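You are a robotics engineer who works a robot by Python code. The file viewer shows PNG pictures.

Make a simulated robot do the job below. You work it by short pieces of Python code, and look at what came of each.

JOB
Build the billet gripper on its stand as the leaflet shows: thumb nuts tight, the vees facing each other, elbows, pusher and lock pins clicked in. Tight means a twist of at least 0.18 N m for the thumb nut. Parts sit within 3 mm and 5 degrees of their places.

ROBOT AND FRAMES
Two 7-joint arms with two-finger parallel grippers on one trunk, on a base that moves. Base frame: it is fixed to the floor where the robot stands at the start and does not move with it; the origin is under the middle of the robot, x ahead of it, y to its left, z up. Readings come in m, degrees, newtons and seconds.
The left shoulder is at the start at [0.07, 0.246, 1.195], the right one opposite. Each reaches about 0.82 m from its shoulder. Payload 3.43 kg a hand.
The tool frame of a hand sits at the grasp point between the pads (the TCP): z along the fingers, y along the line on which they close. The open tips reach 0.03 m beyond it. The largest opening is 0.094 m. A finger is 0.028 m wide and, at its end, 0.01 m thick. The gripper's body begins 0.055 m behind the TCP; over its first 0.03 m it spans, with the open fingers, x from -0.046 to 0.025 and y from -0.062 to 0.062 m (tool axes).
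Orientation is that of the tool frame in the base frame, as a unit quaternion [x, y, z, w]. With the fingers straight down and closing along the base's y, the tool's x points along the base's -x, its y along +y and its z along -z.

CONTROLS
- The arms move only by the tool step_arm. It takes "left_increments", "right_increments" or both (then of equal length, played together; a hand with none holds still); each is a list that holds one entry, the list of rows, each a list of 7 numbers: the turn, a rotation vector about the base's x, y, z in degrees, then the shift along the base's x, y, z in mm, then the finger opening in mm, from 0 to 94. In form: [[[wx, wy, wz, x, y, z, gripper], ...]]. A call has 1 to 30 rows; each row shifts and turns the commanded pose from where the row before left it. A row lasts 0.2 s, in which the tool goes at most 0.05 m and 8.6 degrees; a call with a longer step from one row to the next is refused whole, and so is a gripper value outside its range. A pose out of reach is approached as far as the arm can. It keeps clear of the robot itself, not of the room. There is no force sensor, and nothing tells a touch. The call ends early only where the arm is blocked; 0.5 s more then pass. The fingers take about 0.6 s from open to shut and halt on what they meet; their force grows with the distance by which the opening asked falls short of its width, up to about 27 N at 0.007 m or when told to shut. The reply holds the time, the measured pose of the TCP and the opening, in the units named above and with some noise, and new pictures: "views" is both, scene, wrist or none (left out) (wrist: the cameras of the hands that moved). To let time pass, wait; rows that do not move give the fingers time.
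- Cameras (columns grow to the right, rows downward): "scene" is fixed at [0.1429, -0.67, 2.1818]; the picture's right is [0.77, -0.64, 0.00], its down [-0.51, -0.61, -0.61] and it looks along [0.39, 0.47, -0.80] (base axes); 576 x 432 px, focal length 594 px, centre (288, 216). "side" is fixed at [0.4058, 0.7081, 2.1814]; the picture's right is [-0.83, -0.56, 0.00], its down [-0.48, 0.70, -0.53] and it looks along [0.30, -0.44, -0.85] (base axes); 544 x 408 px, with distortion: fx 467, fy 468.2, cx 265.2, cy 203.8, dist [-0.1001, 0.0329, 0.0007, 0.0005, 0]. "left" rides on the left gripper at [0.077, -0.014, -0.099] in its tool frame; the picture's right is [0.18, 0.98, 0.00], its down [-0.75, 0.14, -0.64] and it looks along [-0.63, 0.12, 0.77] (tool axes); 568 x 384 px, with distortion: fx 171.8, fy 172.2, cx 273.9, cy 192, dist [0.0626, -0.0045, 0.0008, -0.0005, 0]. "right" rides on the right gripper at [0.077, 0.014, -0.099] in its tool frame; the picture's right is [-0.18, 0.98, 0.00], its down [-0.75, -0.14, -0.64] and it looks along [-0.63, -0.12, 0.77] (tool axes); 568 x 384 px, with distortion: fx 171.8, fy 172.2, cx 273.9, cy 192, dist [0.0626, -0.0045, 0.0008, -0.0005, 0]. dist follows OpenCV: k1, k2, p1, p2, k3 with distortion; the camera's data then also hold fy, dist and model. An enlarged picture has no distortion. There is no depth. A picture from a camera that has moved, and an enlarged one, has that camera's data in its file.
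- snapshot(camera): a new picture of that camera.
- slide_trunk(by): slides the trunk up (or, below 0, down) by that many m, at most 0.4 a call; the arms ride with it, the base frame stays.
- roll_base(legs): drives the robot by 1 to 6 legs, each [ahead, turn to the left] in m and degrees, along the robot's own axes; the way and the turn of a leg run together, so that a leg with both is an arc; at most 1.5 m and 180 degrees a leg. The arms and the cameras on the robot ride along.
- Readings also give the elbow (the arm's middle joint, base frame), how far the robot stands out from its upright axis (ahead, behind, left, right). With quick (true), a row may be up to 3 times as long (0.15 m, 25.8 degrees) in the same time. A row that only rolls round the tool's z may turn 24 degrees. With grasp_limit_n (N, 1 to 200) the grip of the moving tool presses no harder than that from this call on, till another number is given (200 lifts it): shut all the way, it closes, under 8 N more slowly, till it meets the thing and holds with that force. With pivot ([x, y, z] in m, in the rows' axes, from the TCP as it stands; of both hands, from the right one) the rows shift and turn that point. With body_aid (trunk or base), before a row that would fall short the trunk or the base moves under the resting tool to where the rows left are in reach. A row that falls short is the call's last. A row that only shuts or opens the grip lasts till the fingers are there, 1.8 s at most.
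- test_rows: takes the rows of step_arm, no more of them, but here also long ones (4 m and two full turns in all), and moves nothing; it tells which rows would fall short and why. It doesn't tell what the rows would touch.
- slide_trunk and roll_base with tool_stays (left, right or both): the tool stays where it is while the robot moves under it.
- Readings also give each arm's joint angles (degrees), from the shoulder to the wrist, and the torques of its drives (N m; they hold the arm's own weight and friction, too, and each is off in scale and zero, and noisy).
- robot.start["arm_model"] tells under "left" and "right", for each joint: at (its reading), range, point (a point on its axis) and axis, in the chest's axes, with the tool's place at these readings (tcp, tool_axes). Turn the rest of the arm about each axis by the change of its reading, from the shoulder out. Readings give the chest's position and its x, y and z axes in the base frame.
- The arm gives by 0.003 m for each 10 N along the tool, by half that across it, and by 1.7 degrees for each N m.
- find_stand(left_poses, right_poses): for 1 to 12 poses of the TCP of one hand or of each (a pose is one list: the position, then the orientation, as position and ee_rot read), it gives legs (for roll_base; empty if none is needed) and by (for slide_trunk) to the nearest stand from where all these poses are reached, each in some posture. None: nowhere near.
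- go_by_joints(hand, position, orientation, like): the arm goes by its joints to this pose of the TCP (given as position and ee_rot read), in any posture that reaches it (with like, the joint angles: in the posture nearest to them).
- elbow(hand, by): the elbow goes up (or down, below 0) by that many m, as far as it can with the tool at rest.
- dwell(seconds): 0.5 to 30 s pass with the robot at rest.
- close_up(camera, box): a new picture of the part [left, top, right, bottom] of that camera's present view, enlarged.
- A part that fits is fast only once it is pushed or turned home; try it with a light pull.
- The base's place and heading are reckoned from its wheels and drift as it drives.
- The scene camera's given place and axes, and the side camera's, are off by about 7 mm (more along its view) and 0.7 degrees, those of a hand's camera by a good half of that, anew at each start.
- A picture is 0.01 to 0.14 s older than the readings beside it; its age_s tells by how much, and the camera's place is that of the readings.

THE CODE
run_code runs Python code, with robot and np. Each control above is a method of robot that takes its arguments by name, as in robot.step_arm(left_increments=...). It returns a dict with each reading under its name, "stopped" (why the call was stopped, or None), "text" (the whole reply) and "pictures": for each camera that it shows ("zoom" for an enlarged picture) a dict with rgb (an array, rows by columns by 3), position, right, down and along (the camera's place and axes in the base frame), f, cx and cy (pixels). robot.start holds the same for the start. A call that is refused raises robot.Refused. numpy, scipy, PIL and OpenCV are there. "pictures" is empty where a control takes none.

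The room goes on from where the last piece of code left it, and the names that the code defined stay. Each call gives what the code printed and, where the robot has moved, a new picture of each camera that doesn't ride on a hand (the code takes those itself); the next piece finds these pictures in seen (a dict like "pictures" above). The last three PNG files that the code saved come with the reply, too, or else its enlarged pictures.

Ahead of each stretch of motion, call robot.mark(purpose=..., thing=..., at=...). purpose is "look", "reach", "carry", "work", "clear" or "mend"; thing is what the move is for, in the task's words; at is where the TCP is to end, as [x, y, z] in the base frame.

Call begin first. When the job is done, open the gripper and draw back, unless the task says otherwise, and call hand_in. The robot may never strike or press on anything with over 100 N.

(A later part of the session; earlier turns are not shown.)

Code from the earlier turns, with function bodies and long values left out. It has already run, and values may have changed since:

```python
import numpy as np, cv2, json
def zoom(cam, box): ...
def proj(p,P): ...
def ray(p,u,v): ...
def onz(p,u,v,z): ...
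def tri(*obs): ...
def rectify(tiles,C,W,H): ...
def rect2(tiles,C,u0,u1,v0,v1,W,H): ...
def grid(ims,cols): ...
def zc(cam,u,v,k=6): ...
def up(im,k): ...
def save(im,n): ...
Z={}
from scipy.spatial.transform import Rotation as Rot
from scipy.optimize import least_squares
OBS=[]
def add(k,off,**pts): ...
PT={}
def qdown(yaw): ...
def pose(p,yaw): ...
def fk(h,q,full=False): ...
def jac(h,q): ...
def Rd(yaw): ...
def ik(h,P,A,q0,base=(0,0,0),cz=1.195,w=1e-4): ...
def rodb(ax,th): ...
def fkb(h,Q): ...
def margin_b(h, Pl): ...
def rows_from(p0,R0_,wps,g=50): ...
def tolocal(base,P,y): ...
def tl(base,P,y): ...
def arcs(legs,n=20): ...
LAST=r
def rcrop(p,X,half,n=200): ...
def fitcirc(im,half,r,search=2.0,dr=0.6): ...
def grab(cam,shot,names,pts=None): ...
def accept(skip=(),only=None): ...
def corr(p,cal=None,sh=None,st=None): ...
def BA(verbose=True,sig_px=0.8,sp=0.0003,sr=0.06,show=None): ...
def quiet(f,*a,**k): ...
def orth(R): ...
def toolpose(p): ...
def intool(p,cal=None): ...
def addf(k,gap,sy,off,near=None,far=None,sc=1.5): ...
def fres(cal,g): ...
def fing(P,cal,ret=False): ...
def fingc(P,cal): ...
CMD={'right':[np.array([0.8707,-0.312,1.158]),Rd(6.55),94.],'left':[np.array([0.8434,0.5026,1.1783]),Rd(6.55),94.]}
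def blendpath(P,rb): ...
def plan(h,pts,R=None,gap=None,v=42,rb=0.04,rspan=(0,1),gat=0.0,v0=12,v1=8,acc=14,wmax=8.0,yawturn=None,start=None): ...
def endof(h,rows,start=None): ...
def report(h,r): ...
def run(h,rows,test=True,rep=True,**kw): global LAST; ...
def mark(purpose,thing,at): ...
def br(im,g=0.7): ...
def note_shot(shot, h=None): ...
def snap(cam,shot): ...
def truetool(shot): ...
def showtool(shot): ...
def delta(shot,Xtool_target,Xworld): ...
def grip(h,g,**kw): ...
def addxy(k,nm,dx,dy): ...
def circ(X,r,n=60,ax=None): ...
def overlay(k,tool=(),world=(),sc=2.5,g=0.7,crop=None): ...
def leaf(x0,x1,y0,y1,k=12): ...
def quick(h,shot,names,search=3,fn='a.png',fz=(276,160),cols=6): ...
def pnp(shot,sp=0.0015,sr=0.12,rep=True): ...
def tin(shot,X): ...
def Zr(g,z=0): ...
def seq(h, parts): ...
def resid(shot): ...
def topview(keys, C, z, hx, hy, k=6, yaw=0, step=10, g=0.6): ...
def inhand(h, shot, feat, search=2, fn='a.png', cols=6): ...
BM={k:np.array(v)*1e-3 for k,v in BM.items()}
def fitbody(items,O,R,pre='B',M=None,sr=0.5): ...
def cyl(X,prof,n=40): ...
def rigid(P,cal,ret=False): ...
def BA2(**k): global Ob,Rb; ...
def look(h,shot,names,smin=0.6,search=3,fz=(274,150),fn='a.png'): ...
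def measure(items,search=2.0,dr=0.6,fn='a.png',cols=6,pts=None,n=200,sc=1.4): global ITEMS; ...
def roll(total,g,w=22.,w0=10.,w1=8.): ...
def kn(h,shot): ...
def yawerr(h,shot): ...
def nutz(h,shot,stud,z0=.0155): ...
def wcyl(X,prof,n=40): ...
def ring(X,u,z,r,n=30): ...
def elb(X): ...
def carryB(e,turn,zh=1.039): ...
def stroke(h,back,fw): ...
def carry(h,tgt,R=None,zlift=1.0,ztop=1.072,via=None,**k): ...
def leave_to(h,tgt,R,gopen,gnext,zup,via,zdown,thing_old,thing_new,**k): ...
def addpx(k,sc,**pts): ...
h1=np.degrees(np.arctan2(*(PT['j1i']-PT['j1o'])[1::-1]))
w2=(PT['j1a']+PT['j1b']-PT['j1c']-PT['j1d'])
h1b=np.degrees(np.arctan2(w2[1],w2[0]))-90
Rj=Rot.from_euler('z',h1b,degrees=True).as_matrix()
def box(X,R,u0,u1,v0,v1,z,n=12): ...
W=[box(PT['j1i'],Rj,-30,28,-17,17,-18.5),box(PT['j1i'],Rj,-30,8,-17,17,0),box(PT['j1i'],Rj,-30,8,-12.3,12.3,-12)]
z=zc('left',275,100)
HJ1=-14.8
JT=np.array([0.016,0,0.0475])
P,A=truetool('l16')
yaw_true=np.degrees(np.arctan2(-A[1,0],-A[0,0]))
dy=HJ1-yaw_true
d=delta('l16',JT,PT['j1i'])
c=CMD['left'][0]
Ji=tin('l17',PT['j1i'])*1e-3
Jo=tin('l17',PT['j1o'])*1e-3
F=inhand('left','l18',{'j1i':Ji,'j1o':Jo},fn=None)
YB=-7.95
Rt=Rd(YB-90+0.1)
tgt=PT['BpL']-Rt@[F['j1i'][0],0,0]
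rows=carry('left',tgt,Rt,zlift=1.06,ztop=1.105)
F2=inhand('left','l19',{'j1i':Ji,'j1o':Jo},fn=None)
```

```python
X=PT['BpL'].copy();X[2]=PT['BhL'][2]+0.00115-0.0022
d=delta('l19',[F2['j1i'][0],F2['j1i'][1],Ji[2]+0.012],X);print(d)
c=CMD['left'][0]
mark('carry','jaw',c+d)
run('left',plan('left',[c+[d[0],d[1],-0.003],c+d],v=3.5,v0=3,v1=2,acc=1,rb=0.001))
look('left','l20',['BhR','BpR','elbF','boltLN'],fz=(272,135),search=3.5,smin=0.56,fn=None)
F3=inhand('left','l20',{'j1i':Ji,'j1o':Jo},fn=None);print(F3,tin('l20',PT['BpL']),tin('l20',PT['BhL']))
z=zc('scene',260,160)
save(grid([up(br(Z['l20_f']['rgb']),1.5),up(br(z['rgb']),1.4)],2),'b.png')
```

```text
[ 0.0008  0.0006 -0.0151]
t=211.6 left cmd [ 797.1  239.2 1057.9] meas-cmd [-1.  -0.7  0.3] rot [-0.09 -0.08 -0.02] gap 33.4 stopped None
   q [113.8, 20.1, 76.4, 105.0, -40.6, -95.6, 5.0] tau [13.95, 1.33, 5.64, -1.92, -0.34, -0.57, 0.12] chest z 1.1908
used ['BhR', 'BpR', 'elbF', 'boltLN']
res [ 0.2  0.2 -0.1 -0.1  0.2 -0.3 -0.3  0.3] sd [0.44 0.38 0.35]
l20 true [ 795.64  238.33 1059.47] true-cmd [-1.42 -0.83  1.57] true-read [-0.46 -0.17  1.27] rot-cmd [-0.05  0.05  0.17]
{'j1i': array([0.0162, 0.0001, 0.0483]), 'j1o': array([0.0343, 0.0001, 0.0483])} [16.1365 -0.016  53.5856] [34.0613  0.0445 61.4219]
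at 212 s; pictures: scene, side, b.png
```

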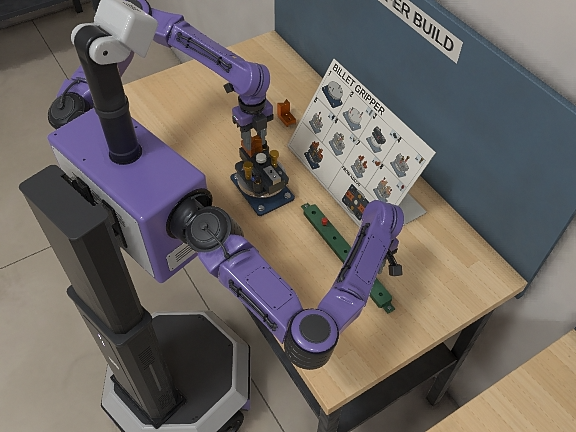

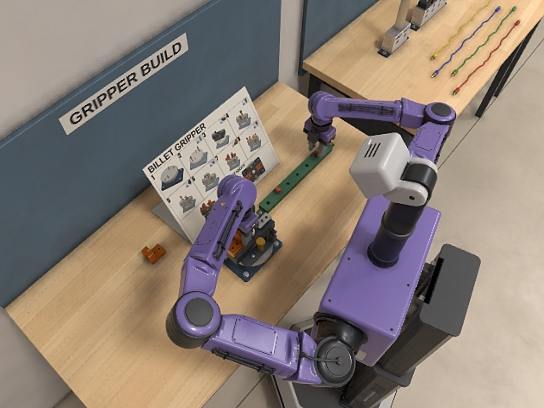

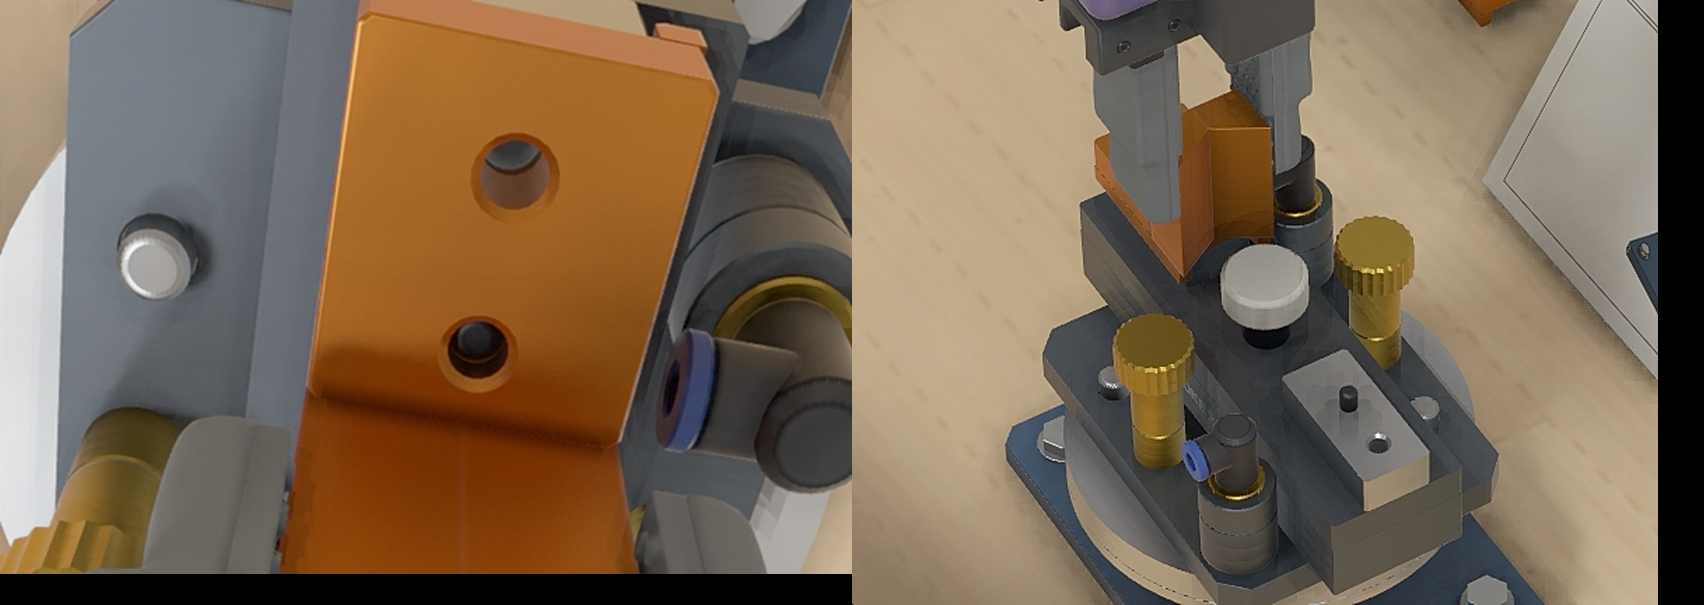

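```python
p=snap('left','l21')
save(up(br(p['rgb'],0.7),2.5),'a.png')
s1=robot.snapshot(camera='scene')['pictures']['scene'];s2=robot.snapshot(camera='side')['pictures']['side']
save(grid([up(s1['rgb'],1.5),up(s2['rgb'],1.5)],2),'b.png')
print({k:np.round(v*1e3,1).tolist() for k,v in PT.items() if k.startswith('j') or k.startswith('B')})
print(LAST['text'][:1500])
```

```text
{'j1a': [735.9, 452.0, 935.4], 'j1b': [755.4, 446.8, 934.9], 'j1c': [746.8, 414.3, 934.8], 'j1d': [727.4, 419.6, 934.7], 'j1i': [723.5, 437.8, 897.4], 'j1o': [706.1, 442.5, 897.4], 'j2a': [1013.3, 406.2, 935.8], 'j2b': [1046.7, 402.5, 935.0], 'j2c': [1043.5, 383.1, 934.8], 'j2o': [1023.3, 359.4, 897.4], 'j2i': [1032.0, 378.5, 893.4], 'Bc': [790.6, 202.7, 983.9], 'BhL': [800.2, 272.0, 998.0], 'BhR': [780.9, 133.4, 998.0], 'BportF': [835.7, 244.9, 984.0], 'BportN': [745.3, 160.5, 983.9], 'Bdow': [755.0, 239.9, 950.9], 'Bdow2': [826.0, 165.6, 950.9], 'Bstud': [749.8, 208.4, 950.8], 'Bstud2': [831.2, 197.0, 950.8], 'BpL': [797.7, 254.3, 1005.9], 'BpR': [783.4, 151.2, 1005.9]}
clock: 211.6
left_position: [0.7961, 0.2385, 1.0582]
left_ee_rot: [0.754, 0.657, 0.0, 0.001]
left_finger_gap: 0.0334
left_joint angles: [113.8, 20.1, 76.4, 105.0, -40.6, -95.6, 5.0]
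left_joint torques: [13.95, 1.33, 5.64, -1.92, -0.34, -0.57, 0.12]
left_elbow: [0.68, 0.5507, 1.2994]
right_position: [0.8044, -0.2138, 0.9561]
right_ee_rot: [-0.657, 0.754, -0.002, 0.0]
right_finger_gap: 0.0297
right_joint angles: [113.4, 101.7, 61.5, 119.7, -63.4, -106.0, -22.7]
right_joint torques: [7.69, -5.02, 9.13, -0.76, 0.02, -0.08, 0.09]
right_elbow: [0.4916, -0.3318, 1.162]
left joints allow a turn about the tool's z of: [220.0, -220.0]
trunk travel left (down, up): [-0.77, 0.07]
robot x, y, heading: [0.3878, 0.1963, 6.4]
stands out: [0.469, 0.272, 0.379, 0.6]
chest position: [0.3863, 0.1935, 1.1908]
chest axes: [[0.9934, 0.115, 0.0003], [-0.115, 0.9934, 0.0007], [-0.0002, -0.0007, 1.0]]
at 212 s; pictures: a.png, b.png
```

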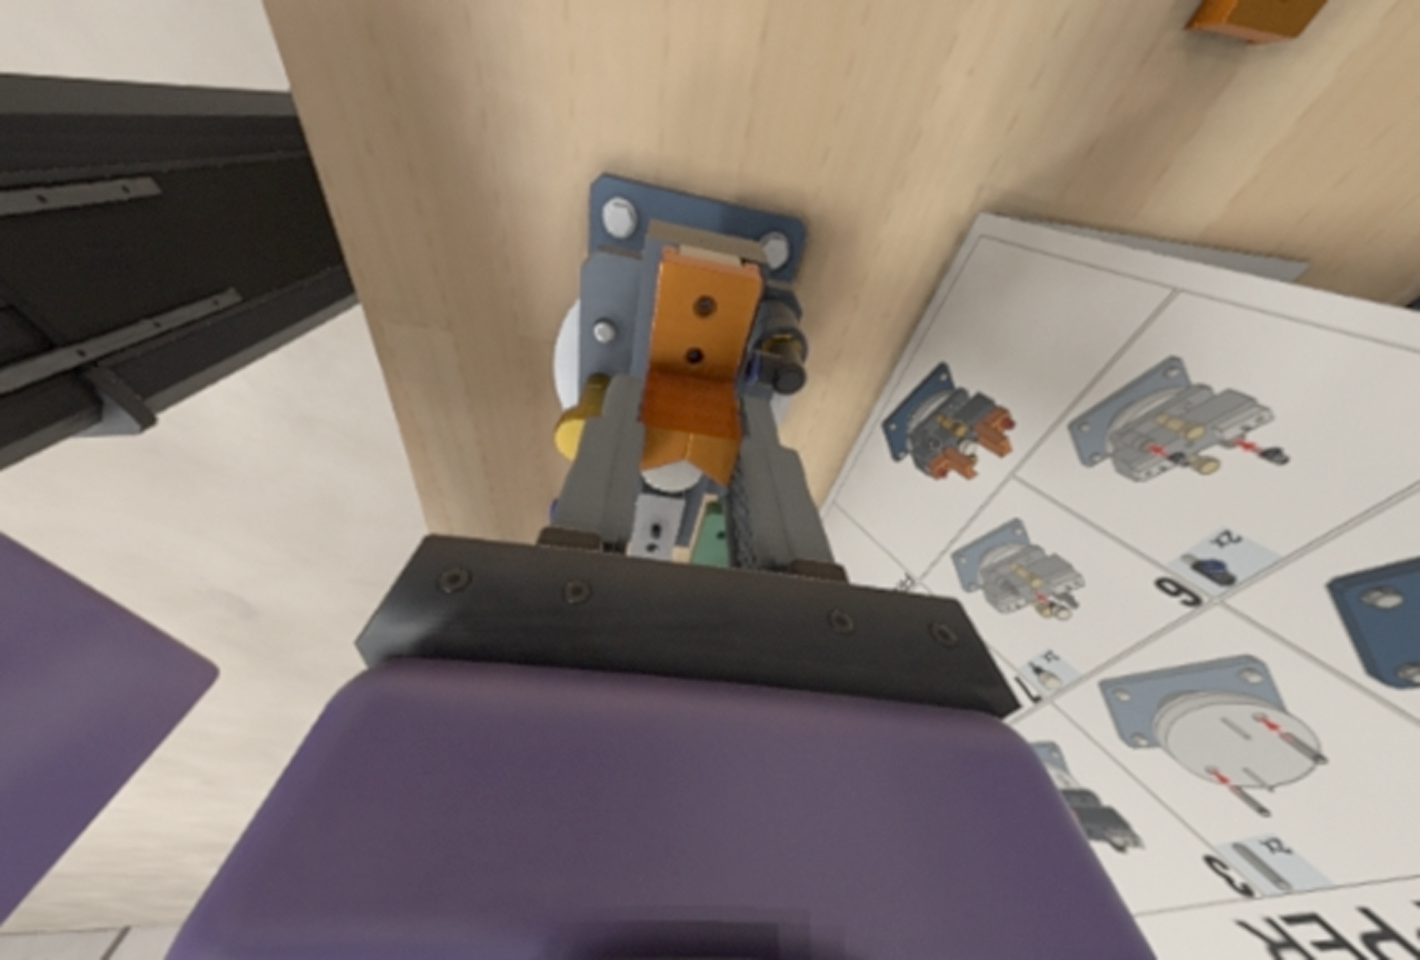

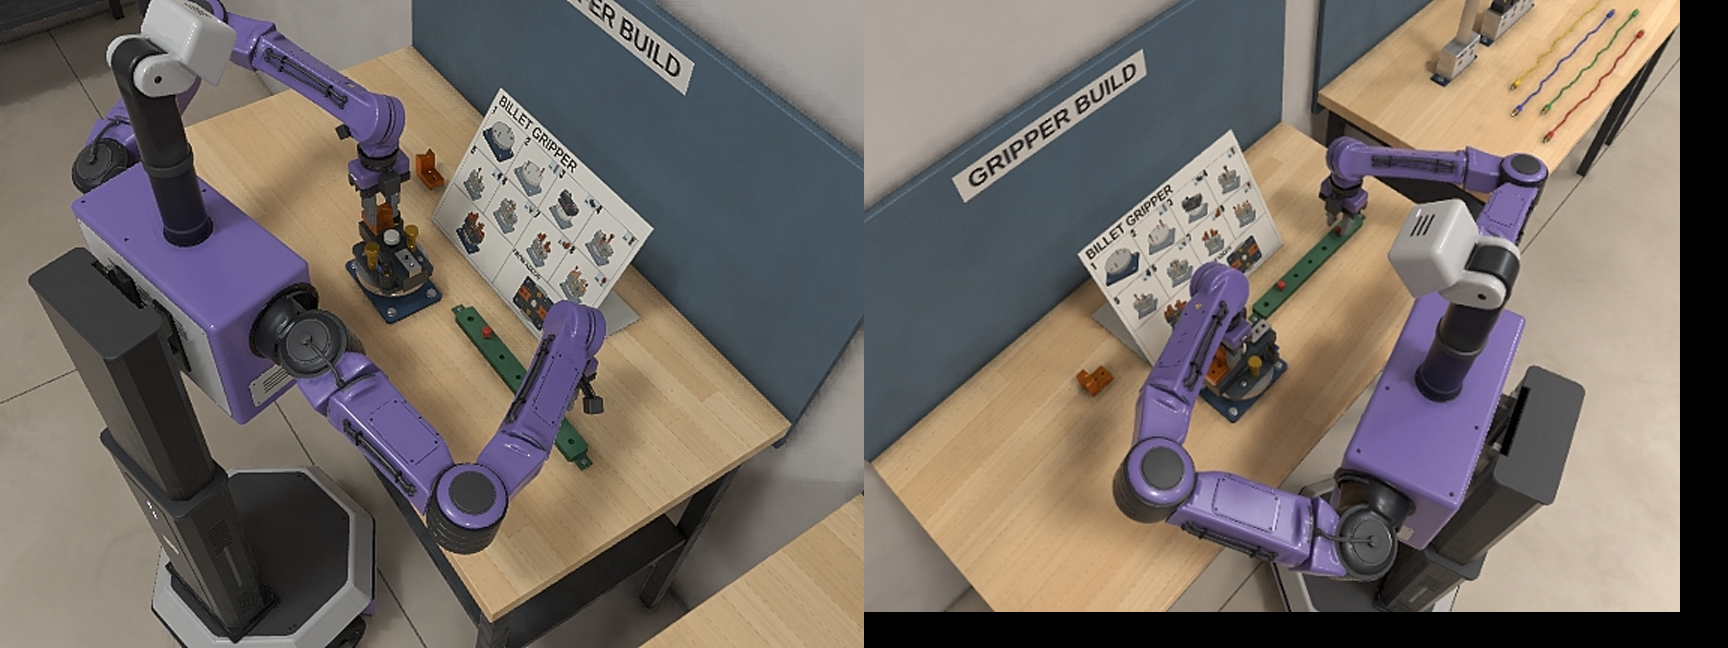

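```python
hd=np.radians(83.5);ex=np.array([np.cos(hd),np.sin(hd),0])
PT['j2i']=PT['j2o']+0.018*ex
G2=PT['j2i']+0.014*ex+np.array([0,0,0.048])
print(G2)
c=CMD['left'][0]
R2=Rd(83.5-180)
hov=G2+np.array([0,0,0.058])
st=[c,CMD['left'][1],52]
rows=plan('left',[[c[0],c[1],1.115],[0.90,0.395,1.10],[hov[0],hov[1],1.05],hov],R2,52,v=44,v0=7,v1=4,acc=10,rb=[0.02,0.08,0.035],rspan=(0.1,0.8),start=st)
print(len(rows));print(robot.test_rows(left_increments=[rows+[Zr(52,-29),Zr(52,-29)]])['text'])
z1=zc('scene',287,113);z2=zc('side',153,253);z3=zc('scene',260,168)
print(type(z1))
```

```text
[1.027  0.3912 0.9454]
14
every row is in reach
<class 'dict'>
at 212 s; pictures: scene, side, 885_zoom.png, 886_zoom.png, 887_zoom.png
```

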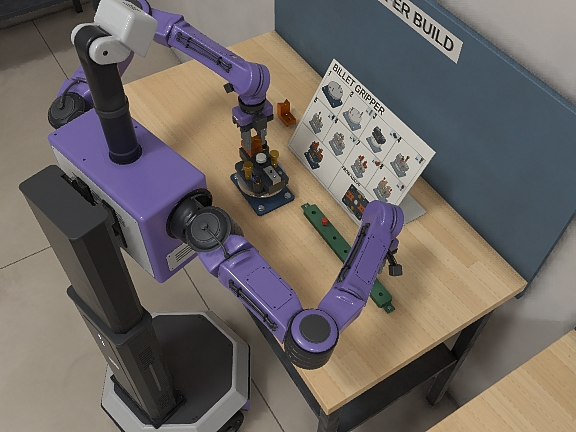

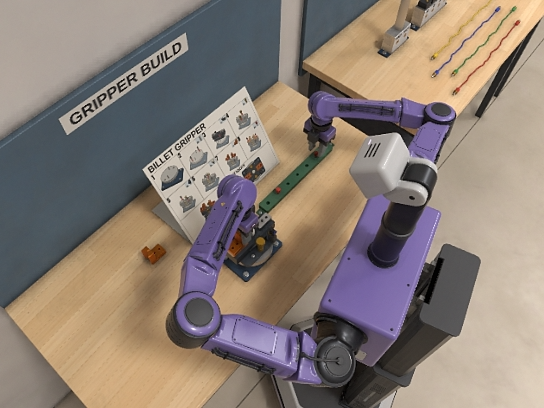

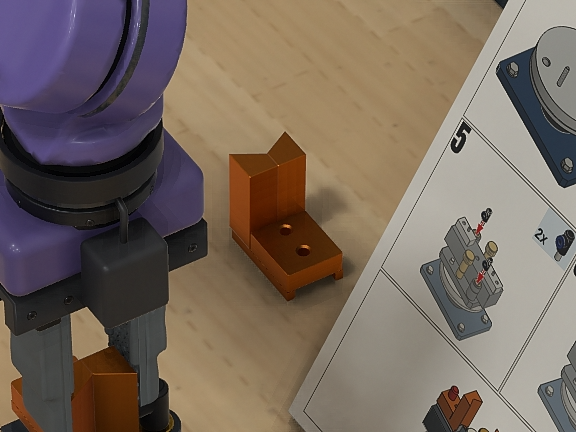

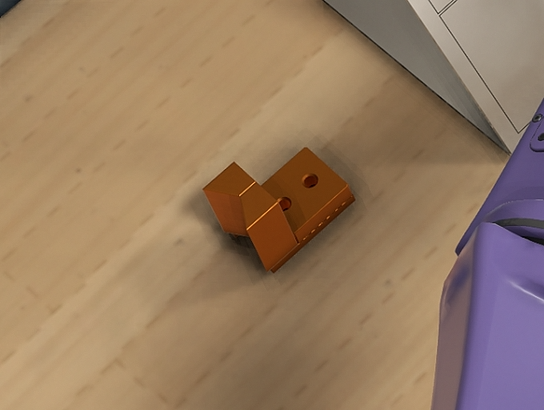

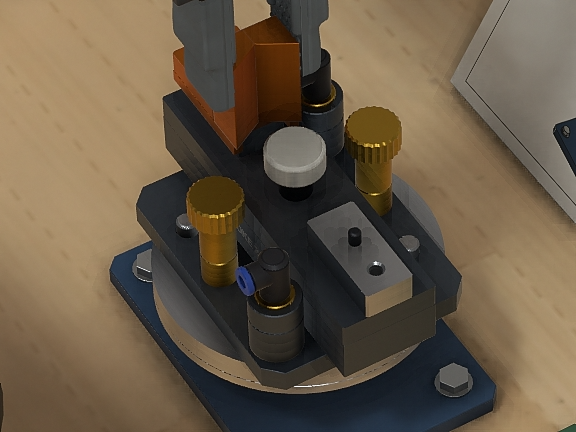

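```python
for k,z,cam in(('sj2',z1,'scene'),('dj2',z2,'side')):
    z['cam']=cam;z['shot']=cam+'J2';Z[k]=z
def jawlines(o,ex,ez=np.array([0,0,1.]),xb=8.3,xt=28.6,w=16.9,top=37.5,xe=-28.5,xv=18.9):
    ey=np.cross(ez,ex)
    def P(x,y,z):return o+(ex*x+ey*y+ez*z)*1e-3
    def L(a,b,n=14):return np.linspace(P(*a),P(*b),n)
    out=[L((xb,-w,top),(xb,w,top)),L((xb,w,top),(xt,w,top)),L((xb,-w,top),(xt,-w,top)),L((xt,w,top),(xv,0,top)),L((xt,-w,top),(xv,0,top))]
    for s in(1,-1):
        out+=[L((xb,s*w,top),(xb,s*w,0)),L((xt,s*w,top),(xt,s*w,-12)),L((xb,s*w,0),(xe,s*w,0)),L((xe,s*w,0),(xe,s*w,-18))]
    out+=[L((xe,-w,0),(xe,w,0))]
    t=np.linspace(0,2*np.pi,16,endpoint=False)
    for x0 in(0,-18): out.append(np.array([P(x0+4.15*np.cos(a),4.15*np.sin(a),0) for a in t]))
    return out
JL=jawlines(PT['j2i'],ex)
a=overlay('sj2',world=JL,sc=4,crop=(800,440,1500,1300));b=overlay('dj2',world=JL,sc=4,crop=(700,500,1500,1200))
save(grid([a,b],2),'a.png')
z=zc('left',274,150);z['cam']='left';z['shot']='l21';Z['l21_f']=z
z=zoom('left',[214,90,334,210]);z['cam']='left';z['shot']='l21';Z['l21_g']=z
print(z['rgb'].shape)
JT1=jawlines(Ji,np.array([-1.,0,0]),np.array([0,0,-1.]))
save(overlay('l21_g',tool=JT1,sc=2.5),'b.png')
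```

```text
(383, 568, 3)
at 212 s; pictures: a.png, b.png
```

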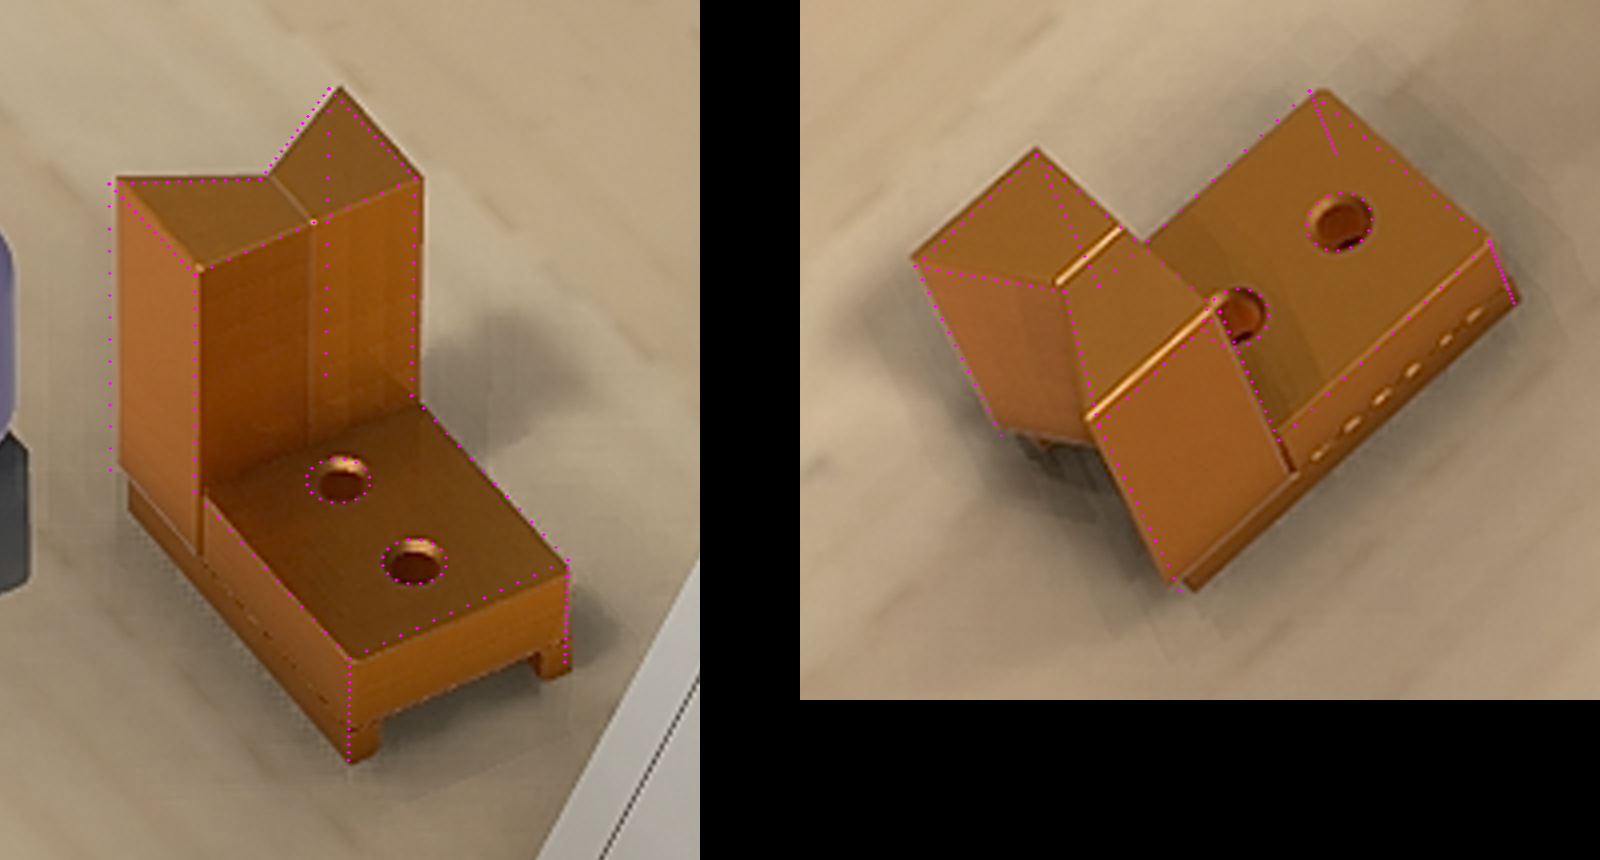

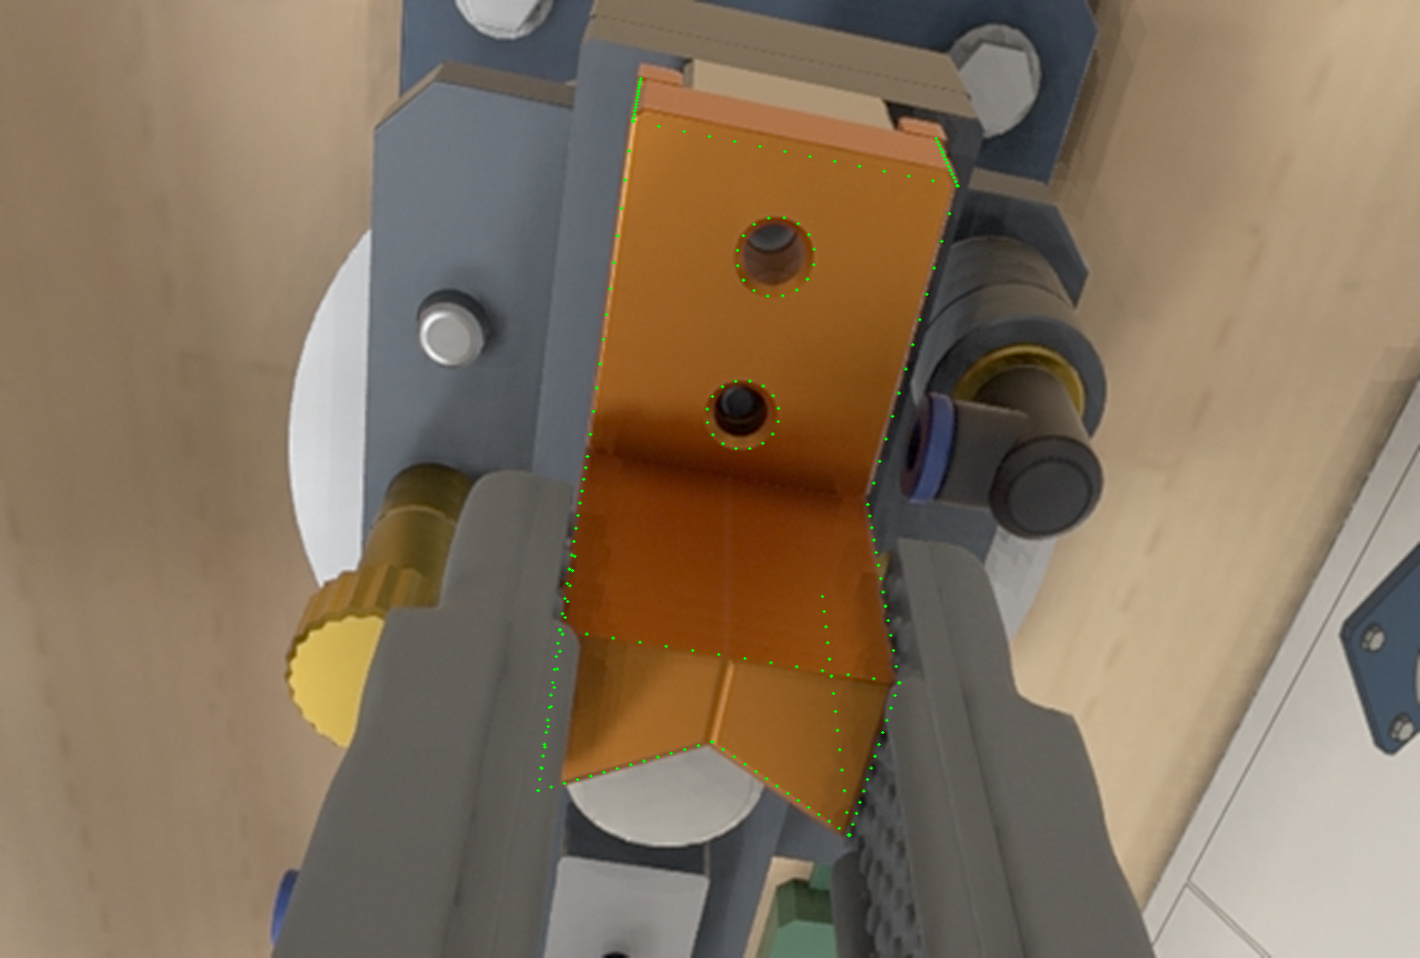

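```python
PT['j2i']+=np.array([0.0005,-0.0001,0]);PT['j2o']=PT['j2i']-0.018*ex
G2=PT['j2i']+0.014*ex+np.array([0,0,0.048])
hov=G2+np.array([0,0,0.033])
c=CMD['left'][0]
st=[c+np.array([0,0,0.0015]),CMD['left'][1],52]
rows=plan('left',[[c[0],c[1],1.125],[0.90,0.40,1.10],[hov[0],hov[1],1.04],hov],R2,52,v=44,v0=7,v1=4,acc=10,rb=[0.025,0.08,0.04],rspan=(0.1,0.8),start=st)
print(np.round(np.cumsum(np.array(rows)[:,3:6],0)+st[0]*1e3))
t=robot.test_rows(left_increments=[[Zr(52,1.5)]+rows])['text'];print(t)
assert 'every row' in t
mark('clear','jaw 1',[c[0],c[1],1.10]);run('left',[Zr(52,1.5),Zr(52)],test=False,rep=False)
mark('reach','jaw 2',hov);run('left',rows)
p=snap('left','l22')
z=zoom('left',[214,100,334,220]);z['cam']='left';z['shot']='l22';Z['l22_g']=z
JL=jawlines(PT['j2i'],ex,xe=-29.6)
save(overlay('l22_g',world=JL,sc=2.5),'a.png')
z=zc('scene',260,168);save(up(z['rgb'],2),'b.png')
```

```text
[[ 797.  239. 1066.]
 [ 797.  239. 1081.]
 [ 797.  239. 1106.]
 [ 810.  260. 1122.]
 [ 832.  293. 1117.]
 [ 853.  327. 1111.]
 [ 876.  358. 1105.]
 [ 906.  383. 1095.]
 [ 941.  395. 1080.]
 [ 977.  395. 1064.]
 [1011.  392. 1043.]
 [1026.  391. 1016.]
 [1027.  391.  995.]
 [1027.  391.  982.]
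 [1027.  391.  978.]]
every row is in reach
t=218.2 left cmd [1027.5  391.1  978.4] meas-cmd [-0.3 -1.5 -1.4] rot [ 0.    0.   -0.23] gap 52.7 stopped None
   q [93.9, 10.3, 75.5, 42.9, -46.2, -100.4, -41.0] tau [23.43, 0.82, 6.24, -1.79, -0.12, -0.06, -0.12] chest z 1.1873
at 218 s; pictures: scene, side, a.png, b.png
```

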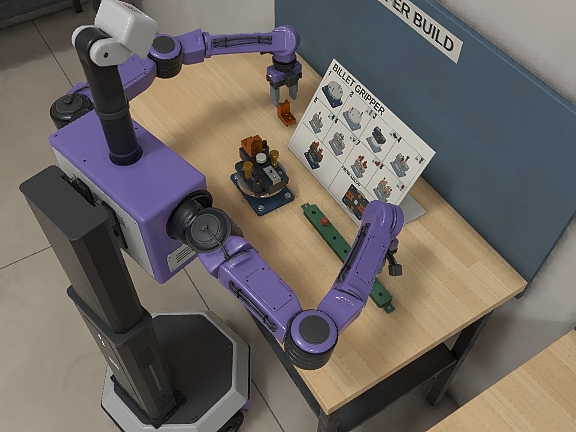

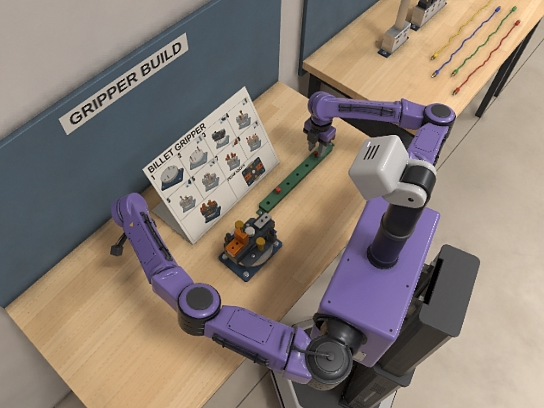

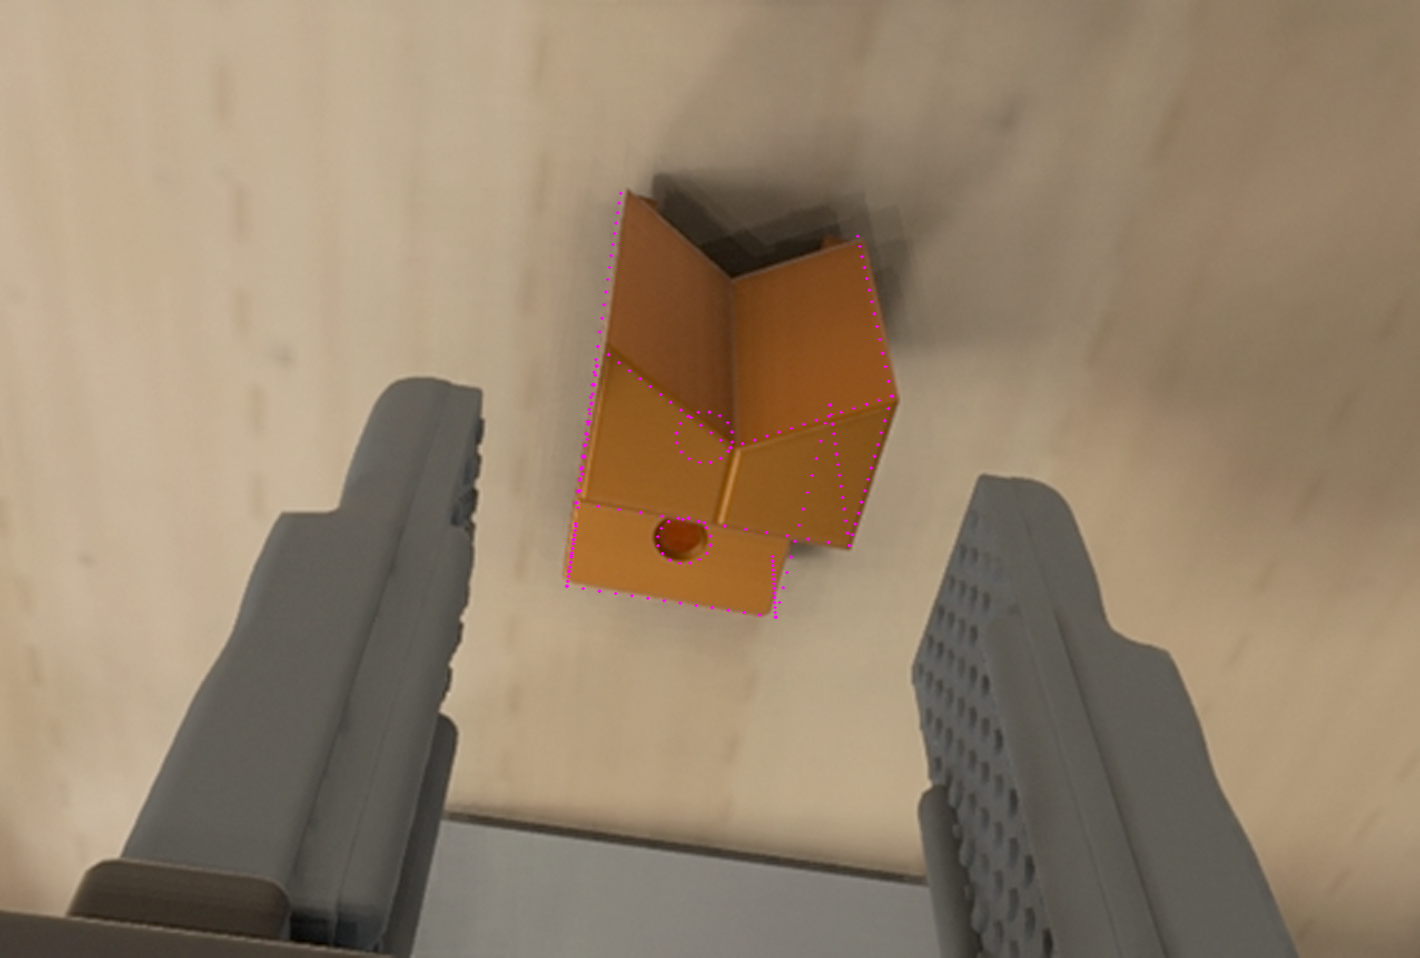

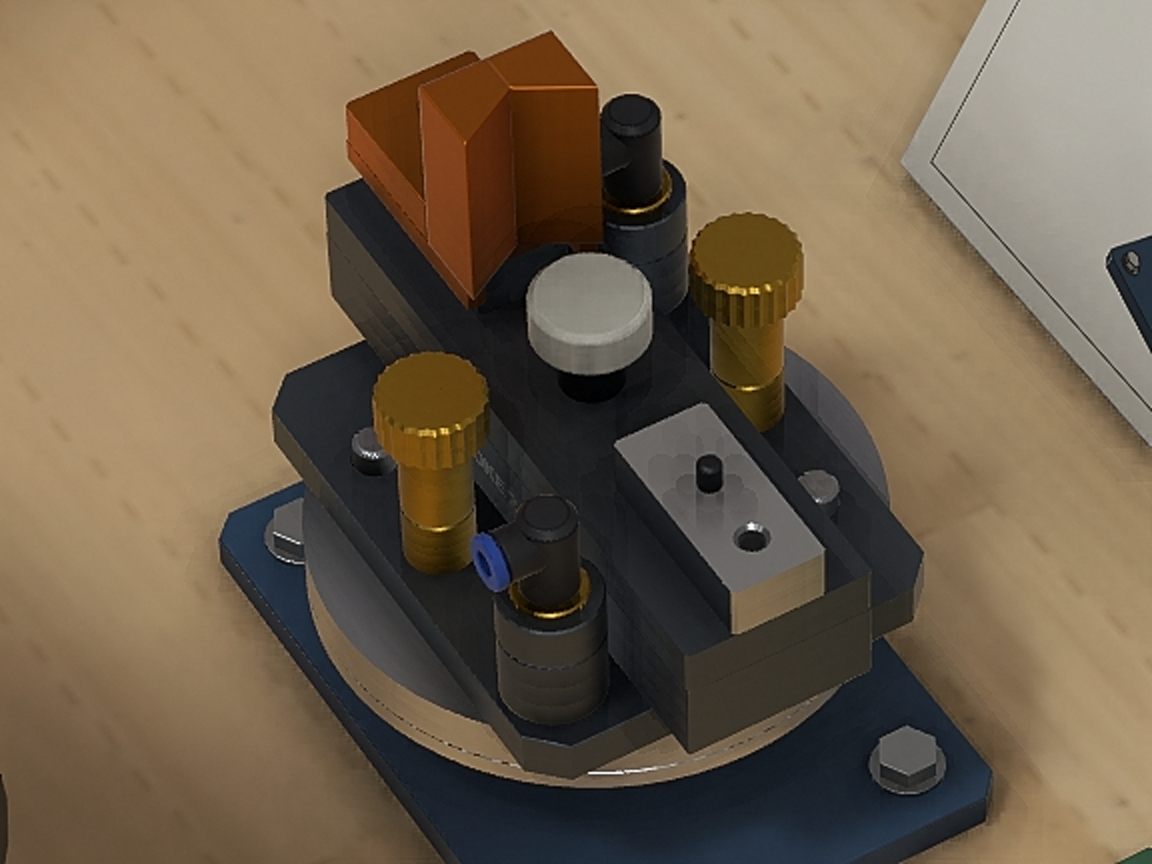

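```python
from scipy.ndimage import map_coordinates, gaussian_filter
def jaw_edges(which,xb=8.3,xt=28.6,w=16.9,top=37.5,xe=-29.6,xv=18.9):
    E={'back':((xb,-w,top),(xb,w,top)),'tsP':((xb,w,top),(xt,w,top)),'tsM':((xb,-w,top),(xt,-w,top)),
       'vtP':((xt,w,top),(xv,0,top)),'vtM':((xt,-w,top),(xv,0,top)),'vbP':((xt,w,-12),(xv,0,-12)),'vbM':((xt,-w,-12),(xv,0,-12)),
       'vP':((xt,w,top),(xt,w,-12)),'vM':((xt,-w,top),(xt,-w,-12)),'end':((xe,-w,0),(xe,w,0)),'bsP':((xe,w,0),(-17,w,0)),'bsM':((xe,-w,0),(-17,-w,0)),
       'bsP2':((xe,w,0),(xb,w,0)),'bsM2':((xe,-w,0),(xb,-w,0)),'kP':((xb,w,0),(xb,w,top)),'kM':((xb,-w,0),(xb,-w,top))}
    S=[];T=[];N=[]
    for n in which:
        if n in('ho','hi'):
            x0=-18 if n=='ho' else 0
            for a in np.linspace(0,2*np.pi,16,endpoint=False):
                S.append([x0+4.15*np.cos(a),4.15*np.sin(a),0]);T.append([-np.sin(a),np.cos(a),0]);N.append(n)
            continue
        a,b=map(np.array,E[n]);
        for s in np.linspace(.15,.85,10):S.append(a+(b-a)*s);T.append((b-a)/np.linalg.norm(b-a));N.append(n)
    return np.array(S)*1e-3,np.array(T),N
def jawfit(k,o,A,which,frame='tool',sp=(3,3,3),sr=(1,1,3),rng=(5,3,2.5),sc=2.5,crop=None,fn='a.png',**mk):
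    p=Z[k];q=intool(p) if frame=='tool' else corr(p)
    im=np.stack([gaussian_filter(p['rgb'][...,c].astype(float),0.7) for c in range(3)],-1)
    S,T,N=jaw_edges(which,**mk);x=np.zeros(6)
    def W(x,S):return o+x[:3]*1e-3+(Rot.from_rotvec(np.radians(x[3:])).as_matrix()@A@S.T).T
    for r in rng:
        u=proj(q,W(x,S));t=proj(q,W(x,S+T*1e-4))-u;t/=np.linalg.norm(t,axis=1)[:,None];n=np.stack([-t[:,1],t[:,0]],1)
        d=np.arange(-r-.5,r+.51,.25);G=0
        for s in(-1.5,0,1.5):
            P=u[:,None]+n[:,None]*d[None,:,None]+t[:,None]*s
            G=G+np.stack([map_coordinates(im[...,c],[P[...,1],P[...,0]],order=1) for c in range(3)],-1)/3
        g=np.linalg.norm(G[:,4:]-G[:,:-4],axis=2);dd=d[2:-2];j=g.argmax(1);ok=(j>0)&(j<len(dd)-1)&(g.max(1)>2.5)
        U=u+n*dd[j][:,None]
        def f(x):return np.concatenate([(((proj(q,W(x,S))-U)*n).sum(1))[ok]/1.0,x[:3]/np.array(sp),x[3:]/np.array(sr)])
        s=least_squares(f,x,loss='soft_l1',f_scale=.8);x=s.x
    res=((proj(q,W(x,S))-U)*n).sum(1)
    print({m:(round(float(np.median([res[i] for i in range(len(N)) if N[i]==m and ok[i]] or [np.nan])),1)) for m in which})
    o2=o+x[:3]*1e-3;A2=Rot.from_rotvec(np.radians(x[3:])).as_matrix()@A
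    print('o',np.round(o2*1e3,2),'rot',np.round(x[3:],2),'sd',np.round(np.sqrt(np.diag(np.linalg.inv(s.jac.T@s.jac))),2))
    if fn:
        I=overlay(k,**{frame:[W(x,S)]},sc=sc)
        for a in ((U[ok]+.5)*sc-.5):cv2.circle(I,(int(a[0]),int(a[1])),1,(0,0,255),-1)
        if crop:I=I[crop[1]:crop[3],crop[0]:crop[2]]
        save(I,fn)
    return o2,A2
AV=np.array([[1.,0,0],[0,-1,0],[0,0,-1]])
o0=tin('l22',PT['j2i'])*1e-3;print(o0)
o1,A1=jawfit('l22_g',o0,AV,['back','tsP','tsM','vtP','vtM','vbP','vbM','vP','vM','end','bsP','bsM','ho'],sr=(.3,.3,3),crop=(450,120,1000,700))
showtool('l22')
```

```text
[-0.0137  0.001   0.0803]
{'back': 0.3, 'tsP': -0.3, 'tsM': 0.2, 'vtP': -1.0, 'vtM': -0.6, 'vbP': 0.1, 'vbM': 0.0, 'vP': -0.3, 'vM': -0.2, 'end': -0.0, 'bsP': 0.0, 'bsM': 0.3, 'ho': 0.2}
o [-12.65   0.81  78.92] rot [0.01 0.61 1.52] sd [0.17 0.06 0.32 0.13 0.12 0.12]
l22 true [1026.41  391.02  977.74] true-cmd [-1.05 -0.06 -0.71] true-read [-0.79  1.42  0.74] rot-cmd [-0.1  -0.03 -0.24]
at 218 s; pictures: a.png
```

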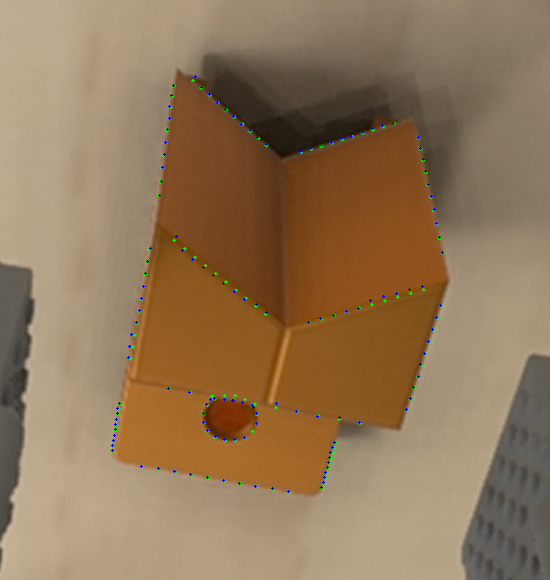

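```python
Rc=CMD['left'][1];c=CMD['left'][0]
tg=c+Rc@np.array([0.0005,0.001,0.0315])
R3=Rd(83.5-180-1.45)
mark('reach','jaw 2',tg)
run('left',plan('left',[tg],R3,52,v=14,v0=8,v1=4,acc=6,rspan=(0,0.6)))
grip('left',0)
p=snap('left','l23')
z=zoom('left',[214,100,334,220]);z['cam']='left';z['shot']='l23';Z['l23_g']=z
o1,A1=jawfit('l23_g',np.array([-0.0132,0.0003,0.0478]),AV,['back','vtP','vtM','vbP','vbM','vP','vM','end'],sr=(.3,.3,1),rng=(7,4,2.5))
```

```text
t=219.5 left cmd [1028.5  391.5  946.9] meas-cmd [ 1.1  0.  -1.8] rot [ 0.    0.   -0.08] gap 52.7 stopped None
   q [90.5, 9.0, 74.1, 40.5, -48.4, -96.1, -45.1] tau [22.27, -0.33, 5.42, -1.88, -0.19, -0.06, -0.09] chest z 1.192
t=220.1 left cmd [1028.5  391.5  946.9] meas-cmd [ 1.2  0.  -2. ] rot [ 0.    0.   -0.08] gap 33.3 stopped None
   q [90.5, 8.9, 74.1, 40.3, -48.4, -96.1, -45.2] tau [22.1, 0.1, 5.63, -1.21, -0.07, -0.04, 0.04] chest z 1.192
{'back': 0.2, 'vtP': 0.8, 'vtM': -0.5, 'vbP': -0.0, 'vbM': -0.1, 'vP': -0.3, 'vM': 0.1, 'end': -0.1}
o [-13.49  -0.34  47.39] rot [0.02 0.58 0.35] sd [0.19 0.23 0.31 0.19 0.12 0.41]
at 220 s; pictures: scene, side, a.png
```

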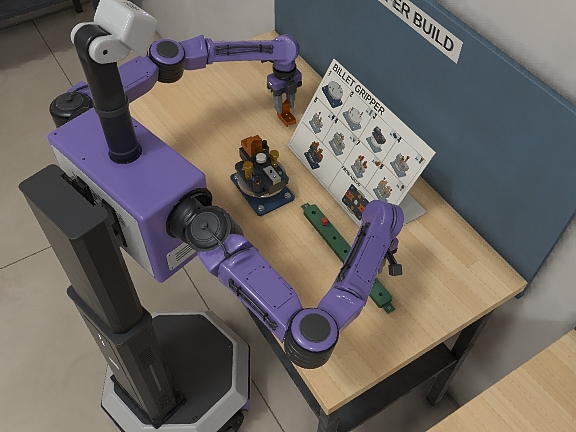

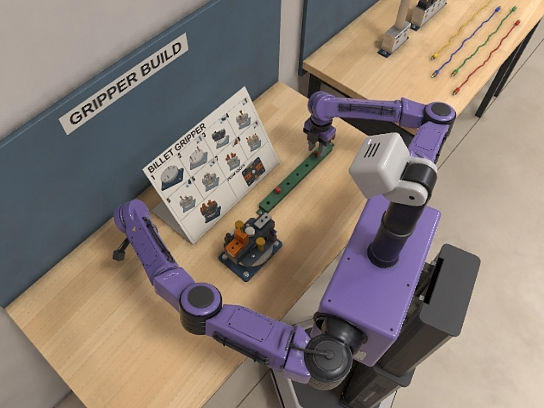

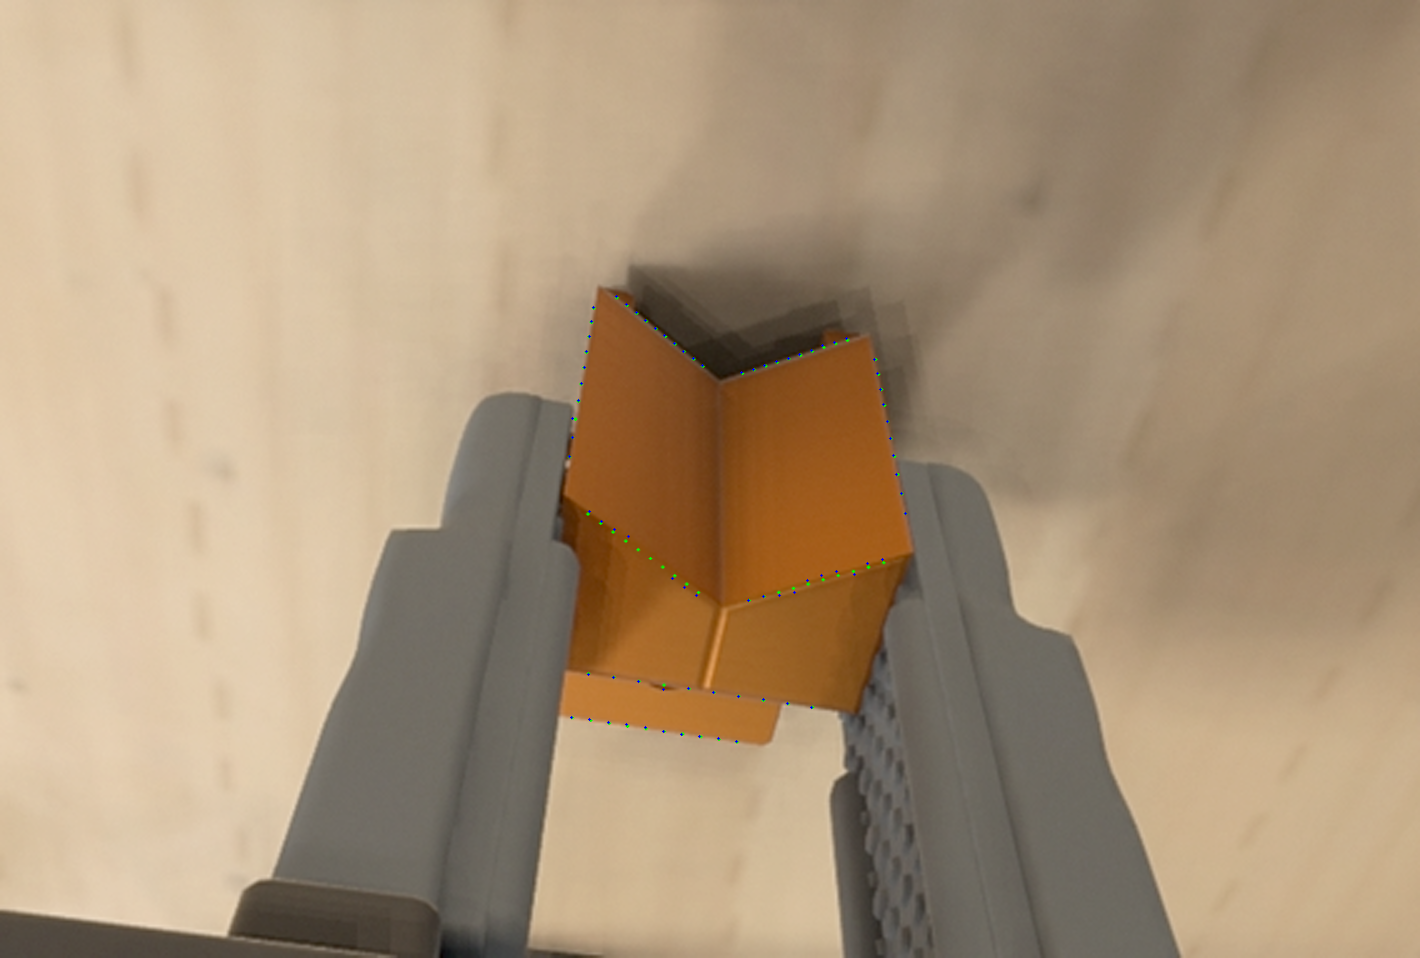

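```python
J2=np.array([-0.0135,-0.0001,0.0474])
R4=Rd(-97.95)
tg=PT['BpR']-R4@J2;tg[2]=1.0725;print(tg)
c=CMD['left'][0]
pts=[[c[0],c[1],1.03],[0.93,0.36,1.14],[tg[0],tg[1],1.15],tg]
rows=plan('left',pts,R4,v=42,v0=6,v1=4,acc=10,rb=[0.05,0.08,0.035],rspan=(0.07,0.9))
print(np.round(np.cumsum(np.array(rows)[:,3:6],0)+c*1e3))
print(robot.test_rows(left_increments=[rows])['text'])
```

```text
[0.7853 0.1645 1.0725]
[[1029.  391.  953.]
 [1029.  391.  968.]
 [1028.  391.  994.]
 [1020.  389. 1028.]
 [ 999.  382. 1062.]
 [ 973.  373. 1092.]
 [ 944.  358. 1118.]
 [ 916.  335. 1135.]
 [ 889.  305. 1143.]
 [ 865.  272. 1145.]
 [ 840.  239. 1146.]
 [ 816.  206. 1148.]
 [ 792.  174. 1143.]
 [ 785.  165. 1113.]
 [ 785.  165. 1090.]
 [ 785.  165. 1076.]
 [ 785.  165. 1073.]]
every row is in reach
at 220 s; pictures: scene, side
```

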